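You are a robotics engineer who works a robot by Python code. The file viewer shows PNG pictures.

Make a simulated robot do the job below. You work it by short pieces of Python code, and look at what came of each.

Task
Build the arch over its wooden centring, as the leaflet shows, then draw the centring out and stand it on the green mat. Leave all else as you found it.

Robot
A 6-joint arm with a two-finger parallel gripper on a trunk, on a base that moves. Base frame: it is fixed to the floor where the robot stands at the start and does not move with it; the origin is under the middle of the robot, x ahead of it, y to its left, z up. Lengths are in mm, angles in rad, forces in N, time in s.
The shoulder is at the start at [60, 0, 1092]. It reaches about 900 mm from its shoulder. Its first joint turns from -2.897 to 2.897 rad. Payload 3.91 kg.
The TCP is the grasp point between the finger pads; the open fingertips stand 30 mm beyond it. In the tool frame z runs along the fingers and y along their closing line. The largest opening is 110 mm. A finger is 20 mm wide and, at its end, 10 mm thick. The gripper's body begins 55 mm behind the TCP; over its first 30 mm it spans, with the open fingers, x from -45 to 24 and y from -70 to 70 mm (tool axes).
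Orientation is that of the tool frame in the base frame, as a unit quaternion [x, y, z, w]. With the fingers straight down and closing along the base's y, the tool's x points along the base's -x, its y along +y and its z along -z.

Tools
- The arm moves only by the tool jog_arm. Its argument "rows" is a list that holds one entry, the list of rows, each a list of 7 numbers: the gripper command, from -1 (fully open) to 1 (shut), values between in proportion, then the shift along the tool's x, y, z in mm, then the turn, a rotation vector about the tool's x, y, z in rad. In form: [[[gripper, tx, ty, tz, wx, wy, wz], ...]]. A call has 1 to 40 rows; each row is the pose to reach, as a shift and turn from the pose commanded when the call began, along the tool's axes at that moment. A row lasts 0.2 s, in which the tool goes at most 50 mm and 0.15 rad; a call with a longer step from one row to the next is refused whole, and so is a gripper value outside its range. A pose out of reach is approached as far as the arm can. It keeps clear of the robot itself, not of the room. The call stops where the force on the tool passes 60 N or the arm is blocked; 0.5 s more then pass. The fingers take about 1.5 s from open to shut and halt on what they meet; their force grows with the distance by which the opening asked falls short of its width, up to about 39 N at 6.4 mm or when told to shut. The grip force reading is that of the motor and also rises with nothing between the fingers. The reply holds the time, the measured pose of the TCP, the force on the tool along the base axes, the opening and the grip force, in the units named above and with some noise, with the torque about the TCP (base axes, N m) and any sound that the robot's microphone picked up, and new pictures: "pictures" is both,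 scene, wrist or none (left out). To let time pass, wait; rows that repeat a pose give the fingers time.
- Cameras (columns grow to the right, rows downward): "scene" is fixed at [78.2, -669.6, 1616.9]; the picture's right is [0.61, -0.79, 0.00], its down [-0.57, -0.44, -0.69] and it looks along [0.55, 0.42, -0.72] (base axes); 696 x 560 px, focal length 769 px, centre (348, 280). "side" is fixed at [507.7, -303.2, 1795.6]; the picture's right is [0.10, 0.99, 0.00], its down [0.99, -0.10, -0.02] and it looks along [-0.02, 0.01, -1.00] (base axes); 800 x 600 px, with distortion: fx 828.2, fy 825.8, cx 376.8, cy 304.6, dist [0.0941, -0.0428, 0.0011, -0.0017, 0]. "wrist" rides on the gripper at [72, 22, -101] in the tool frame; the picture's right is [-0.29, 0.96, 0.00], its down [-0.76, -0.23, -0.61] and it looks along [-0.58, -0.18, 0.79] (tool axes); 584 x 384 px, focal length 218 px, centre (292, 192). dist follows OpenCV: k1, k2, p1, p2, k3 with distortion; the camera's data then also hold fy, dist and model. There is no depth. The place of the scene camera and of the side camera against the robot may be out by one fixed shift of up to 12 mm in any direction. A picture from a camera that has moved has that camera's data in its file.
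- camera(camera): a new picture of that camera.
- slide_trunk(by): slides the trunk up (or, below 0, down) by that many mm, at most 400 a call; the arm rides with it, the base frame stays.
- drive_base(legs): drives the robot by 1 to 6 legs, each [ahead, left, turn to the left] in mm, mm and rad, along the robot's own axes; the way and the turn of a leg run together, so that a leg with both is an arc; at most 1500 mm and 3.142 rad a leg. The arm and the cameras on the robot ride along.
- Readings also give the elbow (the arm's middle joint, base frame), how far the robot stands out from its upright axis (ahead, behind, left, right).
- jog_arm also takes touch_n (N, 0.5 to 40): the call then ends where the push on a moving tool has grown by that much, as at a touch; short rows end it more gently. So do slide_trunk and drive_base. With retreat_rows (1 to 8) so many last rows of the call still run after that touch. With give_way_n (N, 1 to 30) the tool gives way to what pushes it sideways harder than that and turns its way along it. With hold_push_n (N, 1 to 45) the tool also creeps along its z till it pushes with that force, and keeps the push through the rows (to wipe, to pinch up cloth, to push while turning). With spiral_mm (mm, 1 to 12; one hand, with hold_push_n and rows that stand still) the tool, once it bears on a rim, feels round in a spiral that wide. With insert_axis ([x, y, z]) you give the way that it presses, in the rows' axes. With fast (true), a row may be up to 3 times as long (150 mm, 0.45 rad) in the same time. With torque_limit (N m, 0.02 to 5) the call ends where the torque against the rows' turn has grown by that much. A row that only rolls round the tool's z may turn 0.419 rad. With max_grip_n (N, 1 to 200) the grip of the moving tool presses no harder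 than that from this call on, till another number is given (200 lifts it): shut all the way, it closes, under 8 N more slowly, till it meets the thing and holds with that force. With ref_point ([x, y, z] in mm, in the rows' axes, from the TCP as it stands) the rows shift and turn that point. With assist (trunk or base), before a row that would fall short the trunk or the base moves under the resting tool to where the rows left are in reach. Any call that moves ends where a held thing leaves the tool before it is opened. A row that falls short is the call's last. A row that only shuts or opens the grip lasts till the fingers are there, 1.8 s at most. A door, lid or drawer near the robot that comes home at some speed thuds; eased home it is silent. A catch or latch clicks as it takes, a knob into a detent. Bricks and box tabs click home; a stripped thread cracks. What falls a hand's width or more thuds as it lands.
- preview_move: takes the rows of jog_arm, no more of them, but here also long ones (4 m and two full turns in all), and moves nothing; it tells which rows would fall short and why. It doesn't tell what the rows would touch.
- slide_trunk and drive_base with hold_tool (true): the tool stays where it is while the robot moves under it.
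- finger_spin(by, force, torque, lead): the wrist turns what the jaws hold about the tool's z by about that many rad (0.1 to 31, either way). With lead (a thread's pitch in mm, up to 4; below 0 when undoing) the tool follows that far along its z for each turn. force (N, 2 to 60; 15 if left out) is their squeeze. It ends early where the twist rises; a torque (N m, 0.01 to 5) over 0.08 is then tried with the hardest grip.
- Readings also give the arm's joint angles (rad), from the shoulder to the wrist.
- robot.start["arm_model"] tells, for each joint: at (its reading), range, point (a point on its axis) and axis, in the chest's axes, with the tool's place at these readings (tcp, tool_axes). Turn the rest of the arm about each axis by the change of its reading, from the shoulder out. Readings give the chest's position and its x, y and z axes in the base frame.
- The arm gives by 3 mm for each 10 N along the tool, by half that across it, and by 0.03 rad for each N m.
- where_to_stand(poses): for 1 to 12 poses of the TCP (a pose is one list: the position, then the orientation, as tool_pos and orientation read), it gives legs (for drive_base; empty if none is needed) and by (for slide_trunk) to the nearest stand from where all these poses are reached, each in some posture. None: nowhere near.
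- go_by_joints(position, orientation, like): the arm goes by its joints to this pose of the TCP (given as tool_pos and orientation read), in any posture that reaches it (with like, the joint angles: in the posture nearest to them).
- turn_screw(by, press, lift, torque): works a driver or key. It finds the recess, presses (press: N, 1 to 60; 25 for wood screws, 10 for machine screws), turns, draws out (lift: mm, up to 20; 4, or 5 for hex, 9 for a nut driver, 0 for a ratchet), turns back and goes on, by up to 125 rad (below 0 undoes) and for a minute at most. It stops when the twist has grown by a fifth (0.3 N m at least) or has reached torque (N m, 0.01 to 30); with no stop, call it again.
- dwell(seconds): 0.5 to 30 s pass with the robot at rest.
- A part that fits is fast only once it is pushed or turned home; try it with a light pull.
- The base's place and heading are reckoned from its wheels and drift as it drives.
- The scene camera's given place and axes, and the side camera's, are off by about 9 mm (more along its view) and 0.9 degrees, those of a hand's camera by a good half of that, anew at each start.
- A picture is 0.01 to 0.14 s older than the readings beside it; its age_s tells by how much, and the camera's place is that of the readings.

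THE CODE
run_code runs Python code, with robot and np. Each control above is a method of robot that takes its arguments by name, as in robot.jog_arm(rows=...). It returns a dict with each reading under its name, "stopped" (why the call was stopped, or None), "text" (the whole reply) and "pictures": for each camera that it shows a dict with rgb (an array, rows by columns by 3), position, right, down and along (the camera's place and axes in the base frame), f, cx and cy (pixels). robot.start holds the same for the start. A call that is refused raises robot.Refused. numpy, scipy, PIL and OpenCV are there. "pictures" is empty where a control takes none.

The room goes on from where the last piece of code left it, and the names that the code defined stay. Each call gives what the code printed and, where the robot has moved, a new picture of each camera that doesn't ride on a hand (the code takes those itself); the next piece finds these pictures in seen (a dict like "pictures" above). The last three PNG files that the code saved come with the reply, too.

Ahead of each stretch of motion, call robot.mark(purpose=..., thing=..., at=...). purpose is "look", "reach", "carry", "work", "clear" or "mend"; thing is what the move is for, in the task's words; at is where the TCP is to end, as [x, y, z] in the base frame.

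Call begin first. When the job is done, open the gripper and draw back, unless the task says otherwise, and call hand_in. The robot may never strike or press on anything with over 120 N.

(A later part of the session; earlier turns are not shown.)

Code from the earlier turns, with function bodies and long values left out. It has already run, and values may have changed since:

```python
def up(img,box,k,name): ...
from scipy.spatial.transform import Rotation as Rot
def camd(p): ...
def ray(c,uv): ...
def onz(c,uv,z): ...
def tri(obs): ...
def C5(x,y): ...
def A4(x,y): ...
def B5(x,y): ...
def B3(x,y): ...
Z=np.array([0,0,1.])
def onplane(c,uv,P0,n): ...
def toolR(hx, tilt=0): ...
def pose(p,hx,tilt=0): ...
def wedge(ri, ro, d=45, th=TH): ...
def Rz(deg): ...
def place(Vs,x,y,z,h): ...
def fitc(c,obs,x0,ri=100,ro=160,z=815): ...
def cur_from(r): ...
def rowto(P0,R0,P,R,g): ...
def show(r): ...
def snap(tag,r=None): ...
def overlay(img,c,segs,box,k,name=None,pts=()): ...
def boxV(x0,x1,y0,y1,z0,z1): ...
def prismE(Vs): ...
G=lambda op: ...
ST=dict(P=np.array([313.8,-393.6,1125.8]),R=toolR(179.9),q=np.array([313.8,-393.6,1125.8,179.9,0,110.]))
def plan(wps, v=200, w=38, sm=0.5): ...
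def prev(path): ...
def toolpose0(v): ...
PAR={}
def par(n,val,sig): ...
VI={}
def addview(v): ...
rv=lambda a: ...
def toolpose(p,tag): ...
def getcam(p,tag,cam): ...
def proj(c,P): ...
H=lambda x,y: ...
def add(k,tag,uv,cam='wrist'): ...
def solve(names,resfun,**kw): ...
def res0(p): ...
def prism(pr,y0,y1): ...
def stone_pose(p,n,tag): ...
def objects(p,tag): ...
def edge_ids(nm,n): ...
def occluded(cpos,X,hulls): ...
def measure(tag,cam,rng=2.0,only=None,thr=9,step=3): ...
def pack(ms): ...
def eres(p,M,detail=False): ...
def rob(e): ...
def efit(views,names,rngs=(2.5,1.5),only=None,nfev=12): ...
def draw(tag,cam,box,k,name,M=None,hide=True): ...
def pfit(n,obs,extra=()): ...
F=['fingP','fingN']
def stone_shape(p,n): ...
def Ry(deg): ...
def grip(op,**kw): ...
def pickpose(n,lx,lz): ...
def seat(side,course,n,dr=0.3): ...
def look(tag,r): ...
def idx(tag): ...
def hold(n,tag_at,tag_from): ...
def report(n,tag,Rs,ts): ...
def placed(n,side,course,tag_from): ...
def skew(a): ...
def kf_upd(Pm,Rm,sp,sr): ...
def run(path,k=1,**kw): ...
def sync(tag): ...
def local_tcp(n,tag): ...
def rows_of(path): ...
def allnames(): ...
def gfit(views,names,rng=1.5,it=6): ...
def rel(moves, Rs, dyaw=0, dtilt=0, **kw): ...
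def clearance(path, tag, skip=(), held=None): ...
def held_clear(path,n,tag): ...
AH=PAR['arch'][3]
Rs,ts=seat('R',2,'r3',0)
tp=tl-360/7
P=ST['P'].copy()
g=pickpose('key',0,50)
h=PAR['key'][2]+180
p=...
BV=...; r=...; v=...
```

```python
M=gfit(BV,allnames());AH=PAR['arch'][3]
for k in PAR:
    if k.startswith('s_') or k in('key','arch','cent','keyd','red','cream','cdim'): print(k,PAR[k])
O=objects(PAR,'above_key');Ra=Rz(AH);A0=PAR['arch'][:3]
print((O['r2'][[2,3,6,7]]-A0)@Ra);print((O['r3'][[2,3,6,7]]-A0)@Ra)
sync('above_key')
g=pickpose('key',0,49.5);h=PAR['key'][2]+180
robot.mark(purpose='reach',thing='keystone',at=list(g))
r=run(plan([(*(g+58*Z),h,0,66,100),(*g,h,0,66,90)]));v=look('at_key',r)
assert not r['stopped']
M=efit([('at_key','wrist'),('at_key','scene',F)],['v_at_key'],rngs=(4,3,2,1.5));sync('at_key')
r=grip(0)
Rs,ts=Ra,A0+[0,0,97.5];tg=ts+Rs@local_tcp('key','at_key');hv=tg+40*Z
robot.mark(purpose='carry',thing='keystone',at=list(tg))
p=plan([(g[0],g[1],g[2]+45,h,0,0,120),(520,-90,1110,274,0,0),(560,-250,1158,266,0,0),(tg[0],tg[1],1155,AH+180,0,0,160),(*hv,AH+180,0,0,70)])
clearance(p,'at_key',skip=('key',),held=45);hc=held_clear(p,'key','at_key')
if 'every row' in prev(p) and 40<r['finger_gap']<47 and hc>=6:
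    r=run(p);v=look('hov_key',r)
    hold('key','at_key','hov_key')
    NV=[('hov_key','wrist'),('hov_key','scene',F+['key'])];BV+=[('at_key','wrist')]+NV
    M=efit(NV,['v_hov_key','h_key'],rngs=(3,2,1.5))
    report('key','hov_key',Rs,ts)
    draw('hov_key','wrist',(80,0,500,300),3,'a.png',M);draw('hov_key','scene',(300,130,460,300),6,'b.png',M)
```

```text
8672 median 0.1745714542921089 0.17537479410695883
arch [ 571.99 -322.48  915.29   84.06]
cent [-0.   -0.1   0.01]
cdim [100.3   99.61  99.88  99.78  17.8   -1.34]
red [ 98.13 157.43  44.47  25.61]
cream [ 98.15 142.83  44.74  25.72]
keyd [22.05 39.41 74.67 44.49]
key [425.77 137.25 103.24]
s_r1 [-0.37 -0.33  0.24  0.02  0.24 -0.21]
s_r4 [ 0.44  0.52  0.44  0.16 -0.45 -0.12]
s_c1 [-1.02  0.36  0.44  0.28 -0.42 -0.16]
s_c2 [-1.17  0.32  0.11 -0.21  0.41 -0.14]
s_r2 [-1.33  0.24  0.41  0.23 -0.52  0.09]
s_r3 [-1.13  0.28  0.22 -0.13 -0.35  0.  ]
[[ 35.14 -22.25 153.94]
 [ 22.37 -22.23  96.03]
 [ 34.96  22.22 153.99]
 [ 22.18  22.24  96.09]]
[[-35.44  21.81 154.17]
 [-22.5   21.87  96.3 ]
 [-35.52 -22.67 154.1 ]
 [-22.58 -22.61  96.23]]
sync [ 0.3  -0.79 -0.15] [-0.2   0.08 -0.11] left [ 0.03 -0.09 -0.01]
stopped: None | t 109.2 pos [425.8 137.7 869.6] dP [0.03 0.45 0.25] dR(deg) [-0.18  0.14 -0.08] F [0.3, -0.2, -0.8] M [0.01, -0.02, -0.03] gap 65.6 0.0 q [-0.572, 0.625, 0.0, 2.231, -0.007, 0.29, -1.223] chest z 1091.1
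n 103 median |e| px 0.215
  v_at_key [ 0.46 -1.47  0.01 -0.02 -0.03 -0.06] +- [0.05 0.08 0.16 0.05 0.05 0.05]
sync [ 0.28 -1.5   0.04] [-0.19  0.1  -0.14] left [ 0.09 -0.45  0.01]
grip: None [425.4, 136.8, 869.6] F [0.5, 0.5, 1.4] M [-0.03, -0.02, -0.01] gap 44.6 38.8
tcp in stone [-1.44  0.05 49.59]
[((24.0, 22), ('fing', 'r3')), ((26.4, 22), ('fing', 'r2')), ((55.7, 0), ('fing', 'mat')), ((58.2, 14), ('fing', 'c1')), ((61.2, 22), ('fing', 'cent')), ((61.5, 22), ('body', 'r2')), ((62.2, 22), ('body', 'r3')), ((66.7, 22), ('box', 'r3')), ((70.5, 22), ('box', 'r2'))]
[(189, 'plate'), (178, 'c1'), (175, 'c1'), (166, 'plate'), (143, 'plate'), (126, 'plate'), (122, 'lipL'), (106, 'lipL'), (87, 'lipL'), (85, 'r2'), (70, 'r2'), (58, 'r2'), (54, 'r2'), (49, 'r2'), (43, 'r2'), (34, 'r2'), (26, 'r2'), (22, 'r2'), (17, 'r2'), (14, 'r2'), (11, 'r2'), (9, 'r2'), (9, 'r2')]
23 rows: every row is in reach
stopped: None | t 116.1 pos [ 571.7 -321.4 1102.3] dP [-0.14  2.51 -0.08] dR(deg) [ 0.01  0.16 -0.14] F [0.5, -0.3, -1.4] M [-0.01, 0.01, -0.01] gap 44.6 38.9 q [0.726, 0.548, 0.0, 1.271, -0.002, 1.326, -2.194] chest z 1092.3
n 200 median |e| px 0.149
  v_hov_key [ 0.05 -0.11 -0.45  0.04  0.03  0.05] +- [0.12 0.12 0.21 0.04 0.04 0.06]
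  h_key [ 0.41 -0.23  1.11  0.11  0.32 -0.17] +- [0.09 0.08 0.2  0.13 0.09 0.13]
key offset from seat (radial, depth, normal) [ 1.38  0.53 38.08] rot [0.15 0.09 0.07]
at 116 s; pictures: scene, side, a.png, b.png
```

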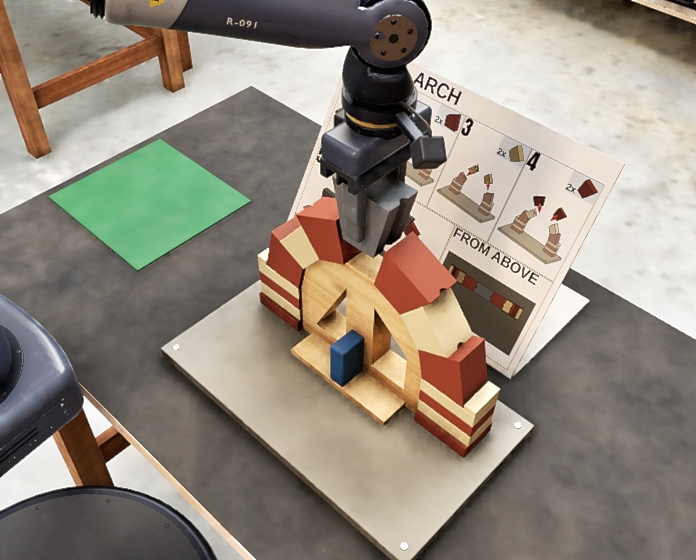

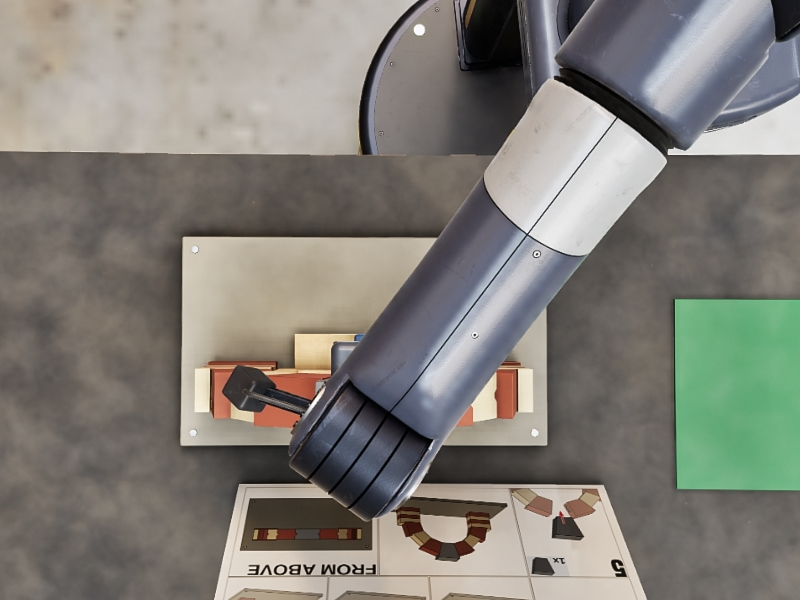

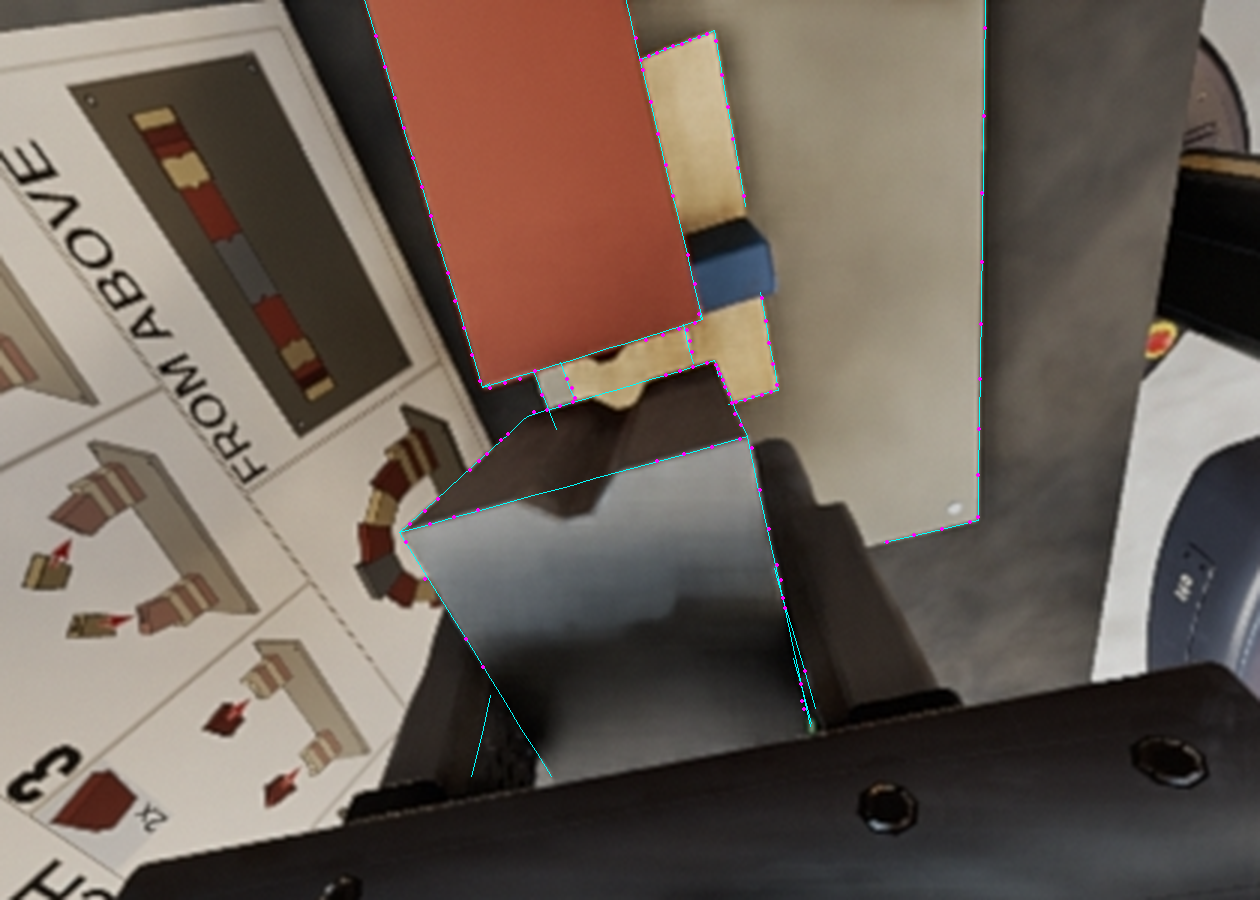

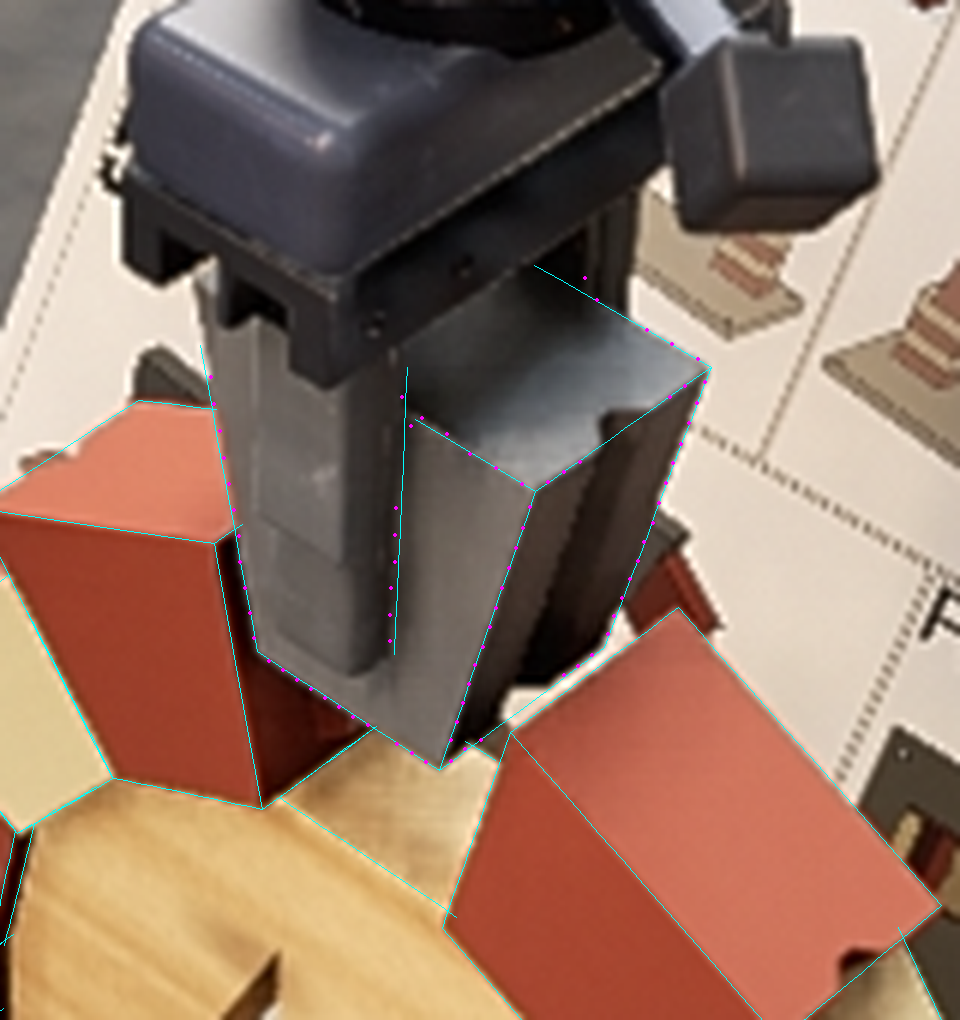

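```python
sync('hov_key')
r=rel([(-1.6,-0.7,-12,24),(-1.6,-0.7,-31,24),(-1.6,-0.7,-39.5,10)],Rs,touch_n=5);v=look('set_key',r)
M=efit([('set_key','wrist'),('set_key','scene',F+['key'])],['v_set_key'],rngs=(3,2,1.5))
report('key','set_key',Rs,ts)
draw('set_key','wrist',(80,0,500,300),3,'a.png',M);draw('set_key','scene',(250,170,510,420),5,'b.png',M);
```

```text
sync [-0.33  0.1  -0.76] [ 0.09  0.23 -0.1 ] left [-0.04  0.01 -0.09]
stopped: stopped in row 12: the force on the tool changed by as much as was asked; the commanded pose now lies on the row's line, as far along as the tool got | t 119.2 pos [ 571.9 -323.7 1063.8] dP [-0.08 -0.03  1.64] dR(deg) [ 0.17  0.15 -0.05] F [0.8, 1.9, -0.6] M [0.08, -0.04, 0.06] gap 44.6 39.0 q [0.73, 0.593, 0.0, 1.321, 0.0, 1.232, -2.199] chest z 1092.3
    ["stopped in row 12: the force on the tool changed by as much as was asked; the commanded pose now lies on the row's line, as far along as the tool got"]
n 159 median |e| px 0.236
  v_set_key [ 0.88 -0.08 -0.26 -0.06  0.11  0.03] +- [0.08 0.1  0.16 0.04 0.04 0.05]
key offset from seat (radial, depth, normal) [ 0.05 -0.67  0.5 ] rot [0.22 0.07 0.18]
at 119 s; pictures: scene, side, a.png, b.png
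```

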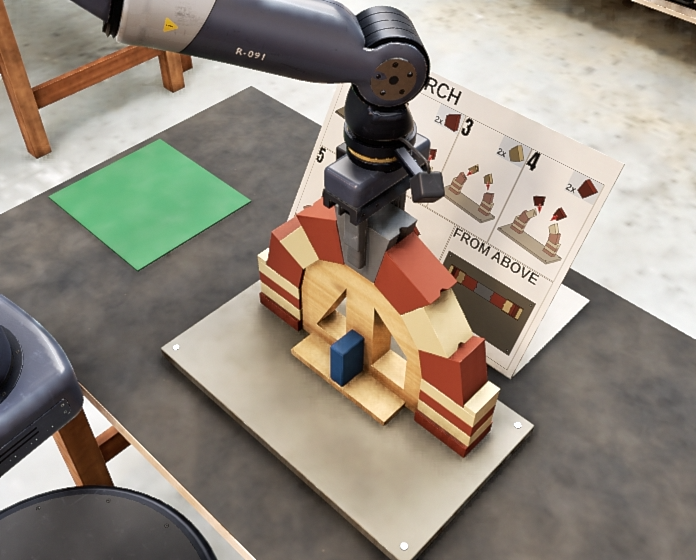

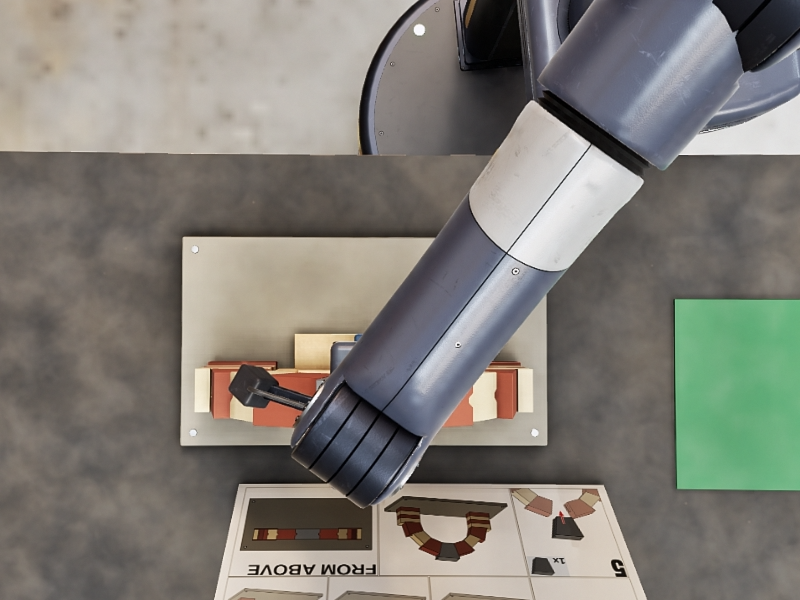

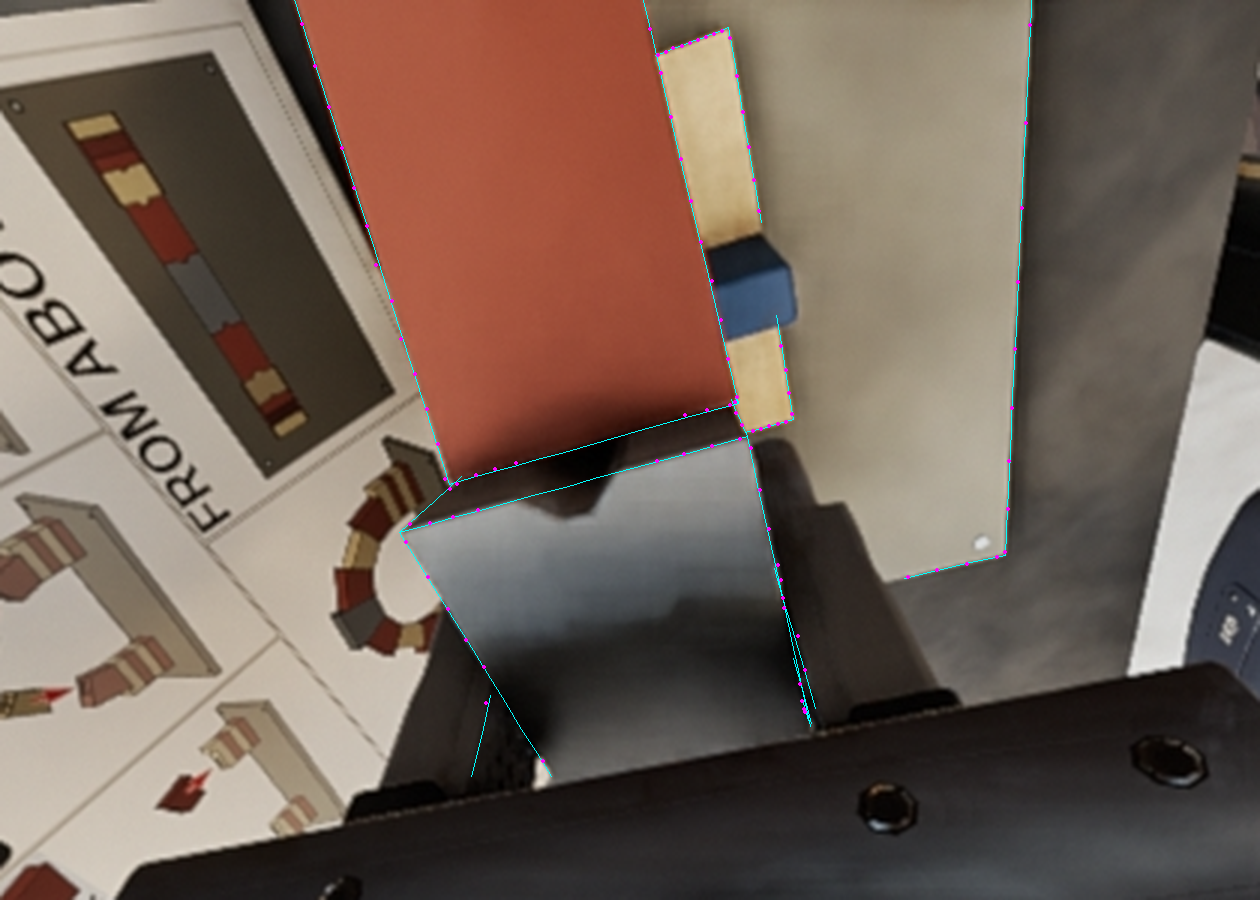

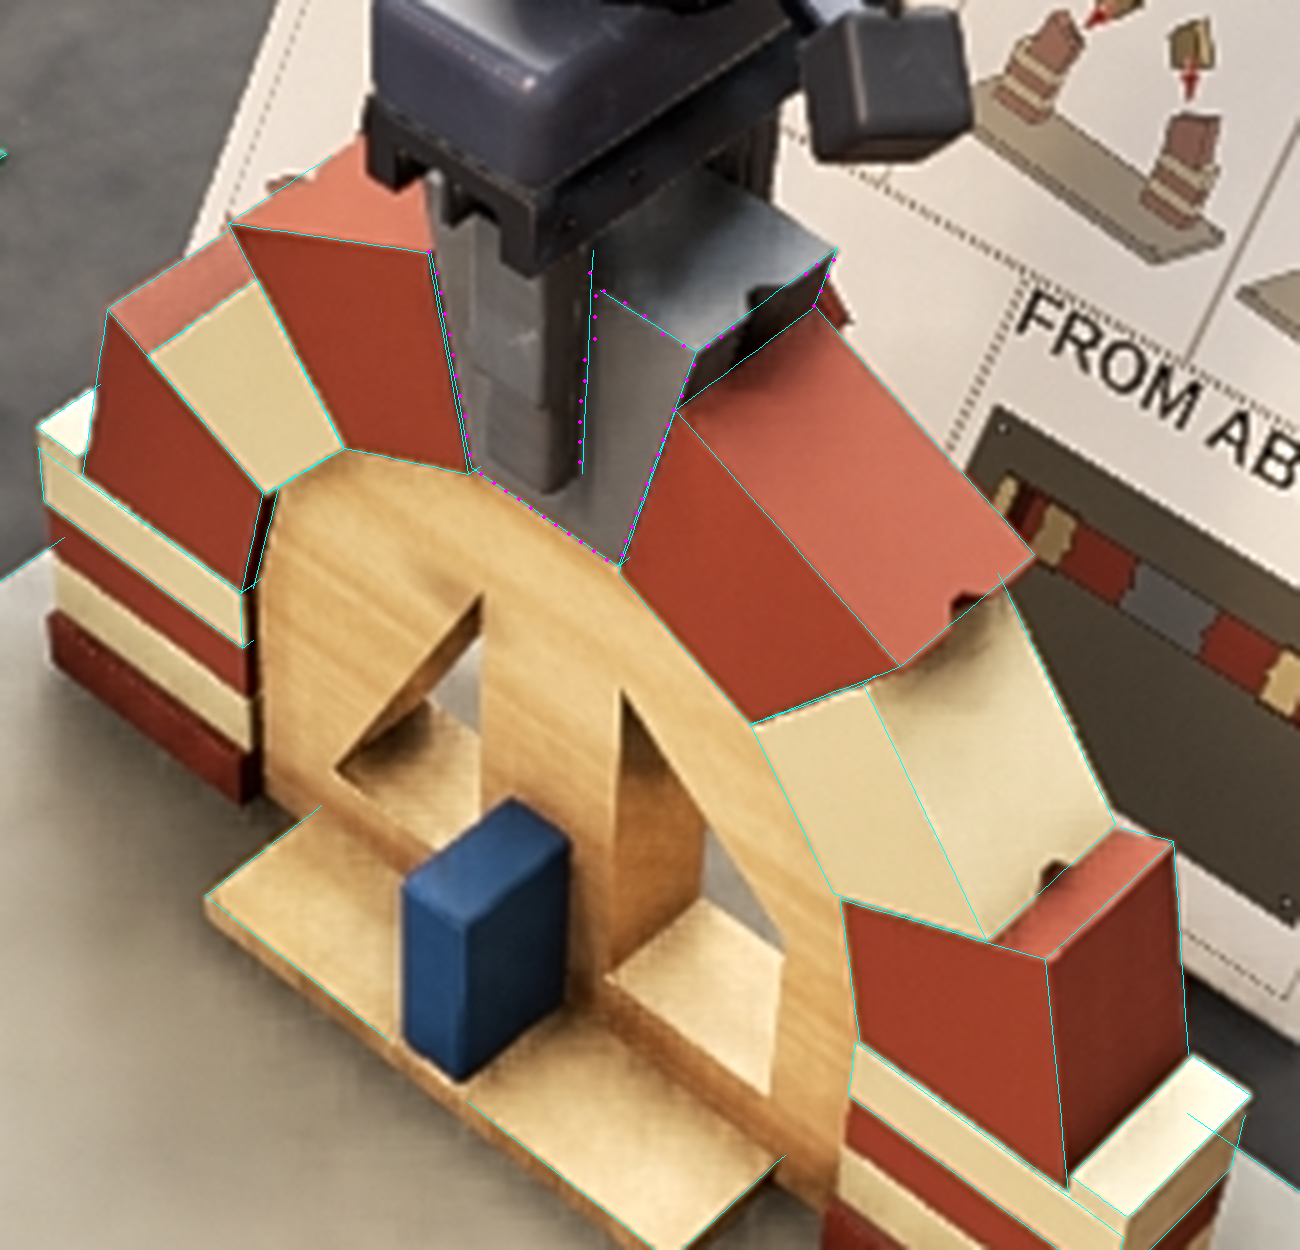

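```python
sync('set_key')
robot.mark(purpose='work',thing='keystone',at=list(ST['P']-1*Z))
r=rel([(0.1,0.4,-2.4,6)],Rs,touch_n=14);v=look('press_key',r)
M=efit([('press_key','wrist'),('press_key','scene',F+['key'])],['v_press_key'],rngs=(3,2,1.5))
report('key','press_key',Rs,ts)
up(v['scene'],(250,170,510,420),4,'b.png')
```

```text
sync [0.63 0.24 0.2 ] [0.12 0.31 0.02] left [0.01 0.   0.  ]
stopped: None | t 120.2 pos [ 572.  -323.2 1062.5] dP [-0.14  0.12  0.91] dR(deg) [-0.08  0.09 -0.05] F [0.9, 1.1, 2.3] M [0.03, -0.08, 0.02] gap 44.6 38.7 q [0.73, 0.59, 0.0, 1.328, -0.002, 1.223, -2.197] chest z 1092.4
n 148 median |e| px 0.235
  v_press_key [ 0.75  0.68 -0.   -0.02  0.15  0.08] +- [0.09 0.09 0.16 0.04 0.04 0.06]
key offset from seat (radial, depth, normal) [ 0.35 -0.53 -0.46] rot [0.12 0.26 0.22]
at 120 s; pictures: scene, side, b.png
```

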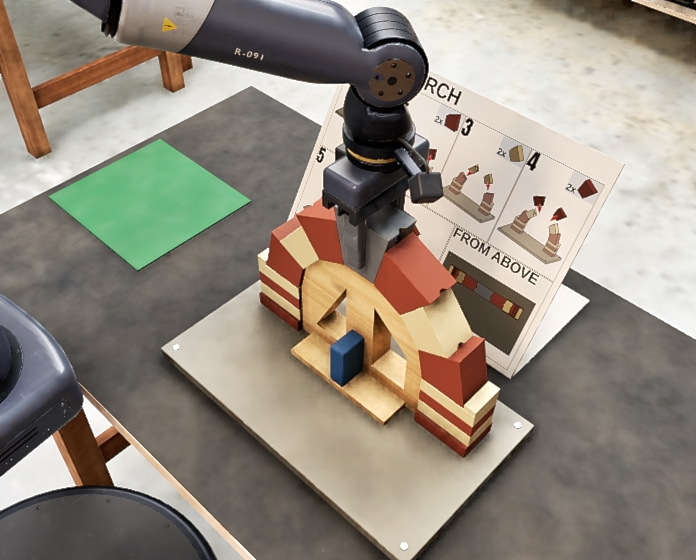

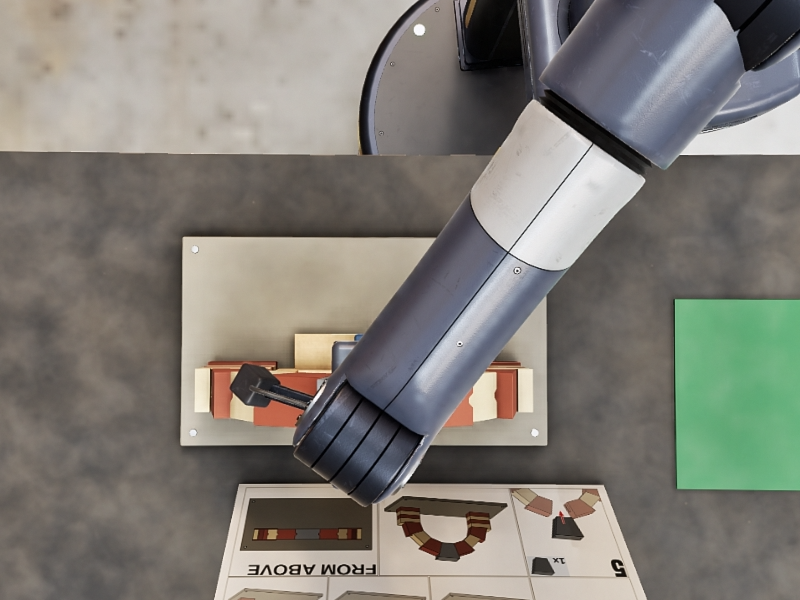

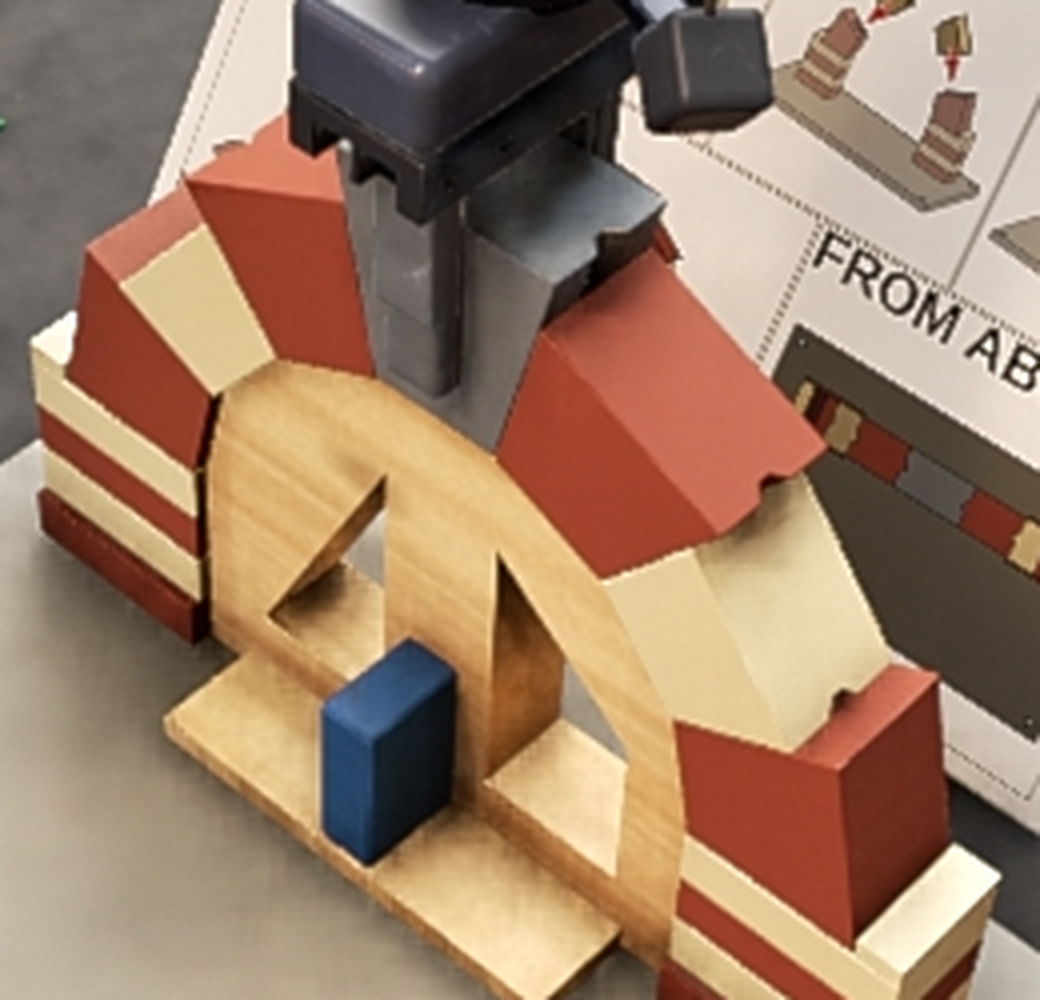

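```python
cs=getcam(PAR,'start','scene');cd=getcam(PAR,'start','side');cm=getcam(PAR,'mid1','wrist')
L_=lambda P:(P-A0)@Ra
for nm,a,b in [('nearL',C5(451,628),A4(821,137)),('nearR',C5(513,677),A4(738,137)),('farL',C5(563,543),A4(821,287)),('farR',C5(625,590),A4(738,287))]:
    P,e=tri([(cs,a),(cd,b)]);print(nm,L_(P),P[2],e)
segs=prismE(boxV(-11,11,18,58,844.4-A0[2],899-A0[2])@Ra.T+A0)
overlay(VI['start']['scene'],cs,segs,(310,315,390,400),8,'a.png');overlay(VI['mid1']['wrist'],cm,segs,(150,75,240,160),8,'b.png')
U=Ra@[0,-1,0];V=Ra@[1,0,0]
HX=AH+90;TL=40;zt_=toolR(HX,TL)[:,2]
gh=A0+Ra@[0,49,0];gh[2]=882;print(gh)
P=ST['P'].copy();q0=ST['q'].copy();ST['q'][5]=66
p1=plan([(*(P+72*Z),AH+180,0,66,140),(*(P+75*Z-95*U),AH+150,12,62),(*(gh-175*zt_),HX+8,TL-4,52),(*(gh-130*zt_),HX,TL,50),(*(gh-62*zt_),HX,TL,50,130)])
ST['q']=q0
clearance(p1,'press_key');prev(p1)
clearance(np.array([[*gh,HX,TL,50],[*gh,HX,TL,22]]),'press_key')
m=PAR['mat'];gm=np.array([m[0],m[1],882-834.3+821.5])-29*V
test=[p1[6],p1[12],p1[-1],[*gh,HX,TL,50],[*(gh-75*U),HX,TL,0],[*(gh-85*U+50*Z),HX,TL,0],[500,-120,950,HX+10,TL,0],[560,30,950,HX+55,TL,0],[*(gm+50*Z),HX+90,TL,0],[*gm,HX+90,TL,0]]
prev(np.array(test))
```

```text
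nearL [10.45 57.72 -4.68] 910.6123115408614 [0.88 0.88]
nearR [-11.08  58.12  -3.97] 911.3132722707905 [0.25 0.25]
farL [10.86 18.06 -7.49] 907.7962048439125 [0.5 0.5]
farR [-10.72  18.5   -6.79] 908.5002659744783 [0.11 0.11]
[ 523.25 -317.41  882.  ]
[((9.2, 3), ('fing', 'key')), ((13.0, 20), ('fing', '_handle')), ((17.0, 0), ('fing', 'r3')), ((18.2, 0), ('fing', 'r2')), ((26.0, 0), ('fing', 'cent')), ((35.0, 0), ('body', 'key')), ((37.7, 0), ('body', 'r2')), ((37.9, 0), ('body', 'r3')), ((41.7, 0), ('box', 'r2'))]
21 rows: every row is in reach
[((-1.0, 1), ('fing', '_handle')), ((4.4, 1), ('fing', 'cent')), ((8.0, 0), ('fing', 'foot')), ((18.5, 1), ('fing', 'plate')), ((22.4, 0), ('body', '_handle')), ((27.4, 1), ('box', '_handle')), ((35.9, 0), ('box', 'cent')), ((40.6, 1), ('box', 'r2')), ((40.9, 1), ('box', 'r3'))]
10 rows: every row is in reach
at 120 s; pictures: scene, side, a.png, b.png
```

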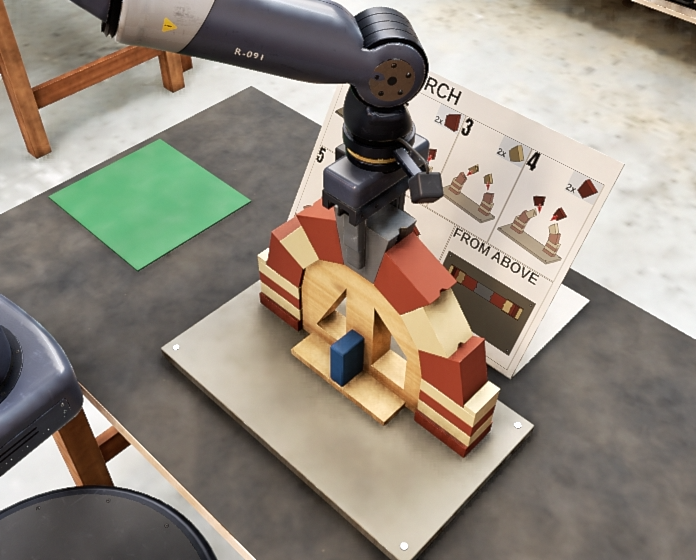

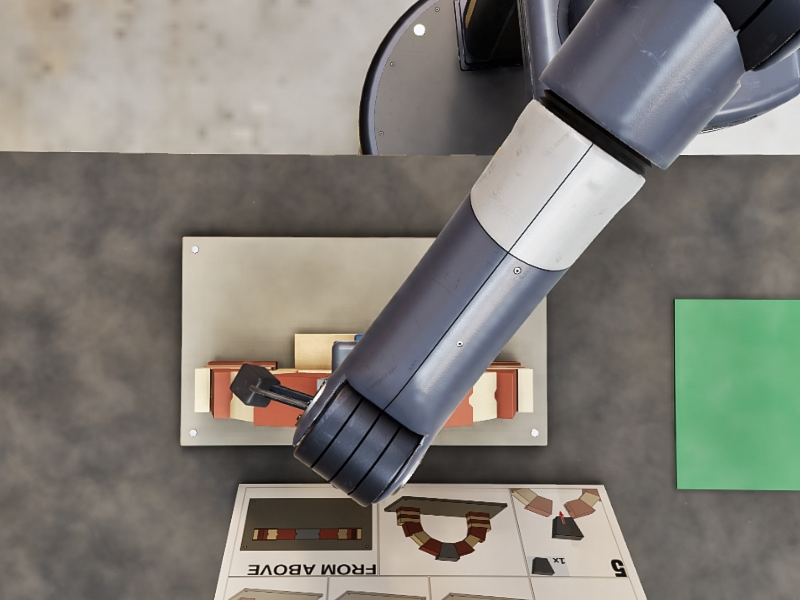

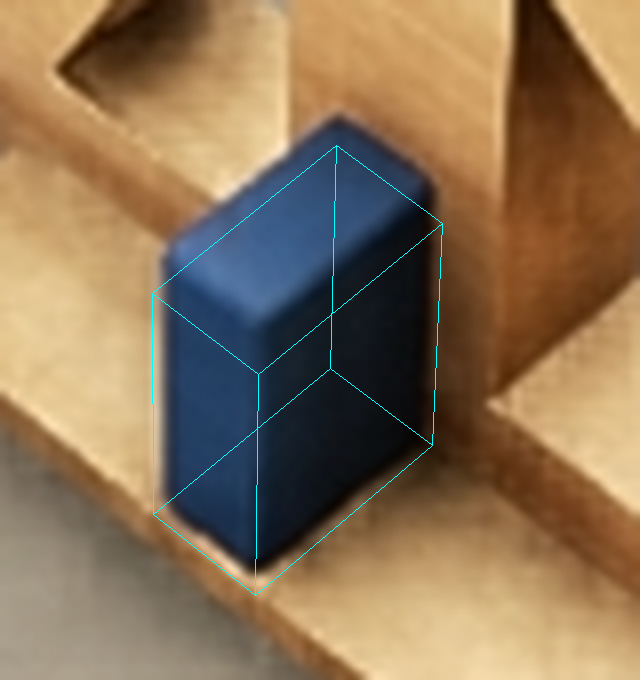

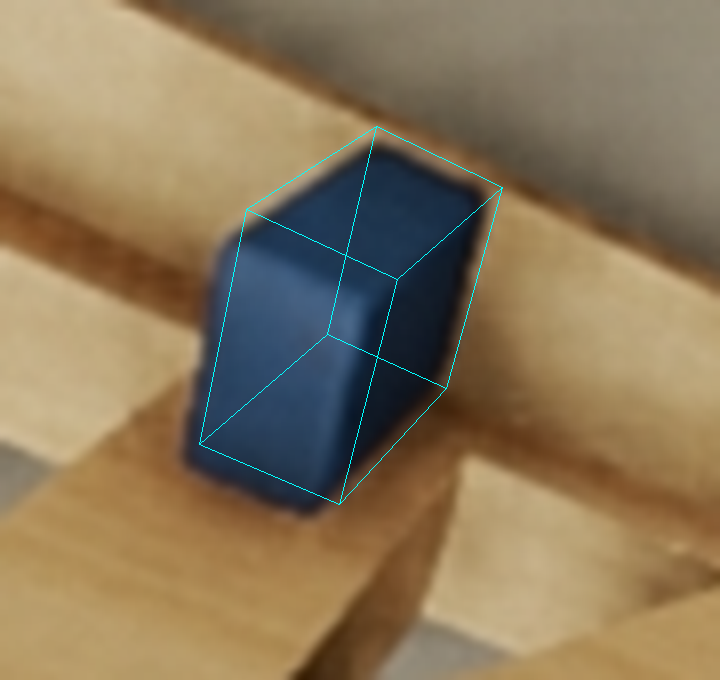

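```python
gh=A0+Ra@[0,50,0];gh[2]=889
P=ST['P'].copy()
robot.mark(purpose='clear',thing='keystone',at=list(P+[0,0,82]))
r=grip(66)
p1=plan([(*(P+84*Z),AH+180,0,66,130),(*(P+80*Z-95*U),AH+152,11,62),(*(gh-180*zt_),HX+8,TL-4,52),(*(gh-130*zt_),HX,TL,48),(*(gh-62*zt_),HX,TL,48,130)])
clearance(p1,'press_key')
if 'every row' in prev(p1):
    robot.mark(purpose='reach',thing='centring',at=list(gh))
    r=run(p1);v=look('above_h',r);placed('key','L',3,'above_h')
    NV=[('above_h','wrist'),('above_h','scene'),('above_h','side')];BV+=NV
    SN=['s_r1','s_c1','s_r2','s_key','s_r3','s_c2','s_r4']
    M=efit(NV,['v_above_h','cent']+SN,rngs=(3,2,1.5))
    draw('above_h','wrist',(0,0,584,300),3,'a.png',M);up(v['scene'],(240,170,520,460),4,'b.png');up(v['side'],(180,320,550,450),4,'c.png')
    print(L_(toolpose(PAR,'above_h')[0]),np.degrees(Rot.from_matrix(toolpose(PAR,'above_h')[1]@toolR(HX,TL).T).as_rotvec())@Ra)
```

```text
grip: None [570.5, -324.9, 1061.0] F [0.4, -0.7, 0.0] M [0.0, 0.0, 0.02] gap 65.9 0.1
[((10.2, 0), ('fing', 'key')), ((12.0, 21), ('fing', '_handle')), ((16.9, 0), ('fing', 'r3')), ((18.1, 0), ('fing', 'r2')), ((25.5, 0), ('fing', 'cent')), ((34.5, 0), ('body', 'key')), ((37.2, 0), ('body', 'r2')), ((37.5, 0), ('body', 'r3')), ((41.3, 0), ('box', 'r2'))]
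22 rows: every row is in reach
stopped: None | t 125.9 pos [ 482.1 -312.7  937. ] dP [-0.51  0.49  0.51] dR(deg) [0.08 0.08 0.35] F [-0.5, 0.2, -1.2] M [-0.02, 0.02, 0.01] gap 47.6 0.1 q [1.133, 0.641, 0.0, 1.995, 1.419, 0.593, -2.3] chest z 1092.3
n 1468 median |e| px 0.164
  v_above_h [-1.44  0.53 -0.53 -0.02 -0.    0.06] +- [0.1  0.09 0.1  0.02 0.07 0.03]
  cent [-0.29 -0.3  -0.21] +- [0.08 0.13 0.1 ]
  s_r1 [ 0.2  -0.32 -0.11  0.22  0.04  0.23] +- [0.19 0.14 0.14 0.17 0.2  0.2 ]
  s_c1 [-1.    0.12 -0.12  0.52  0.09  0.04] +- [0.17 0.11 0.22 0.2  0.38 0.25]
  s_r2 [-1.39  0.27  0.46  0.39 -0.11  0.11] +- [0.18 0.1  0.19 0.16 0.33 0.14]
  s_key [-0.1   0.4  -0.08  0.23 -0.02 -0.14] +- [0.27 0.16 0.17 0.14 0.22 0.14]
  s_r3 [-0.87 -0.35 -0.06 -0.06 -0.14 -0.02] +- [0.22 0.1  0.14 0.18 0.34 0.15]
  s_c2 [-0.41  0.01  0.17  0.05  0.37 -0.34] +- [0.19 0.12 0.2  0.19 0.37 0.25]
  s_r4 [ 0.62  0.46  0.06  0.07 -0.24 -0.14] +- [0.18 0.11 0.15 0.16 0.2  0.19]
[ 1.11 92.33 20.82] [ 0.04 -0.12  0.36]
at 126 s; pictures: scene, side, a.png, b.png, c.png
```

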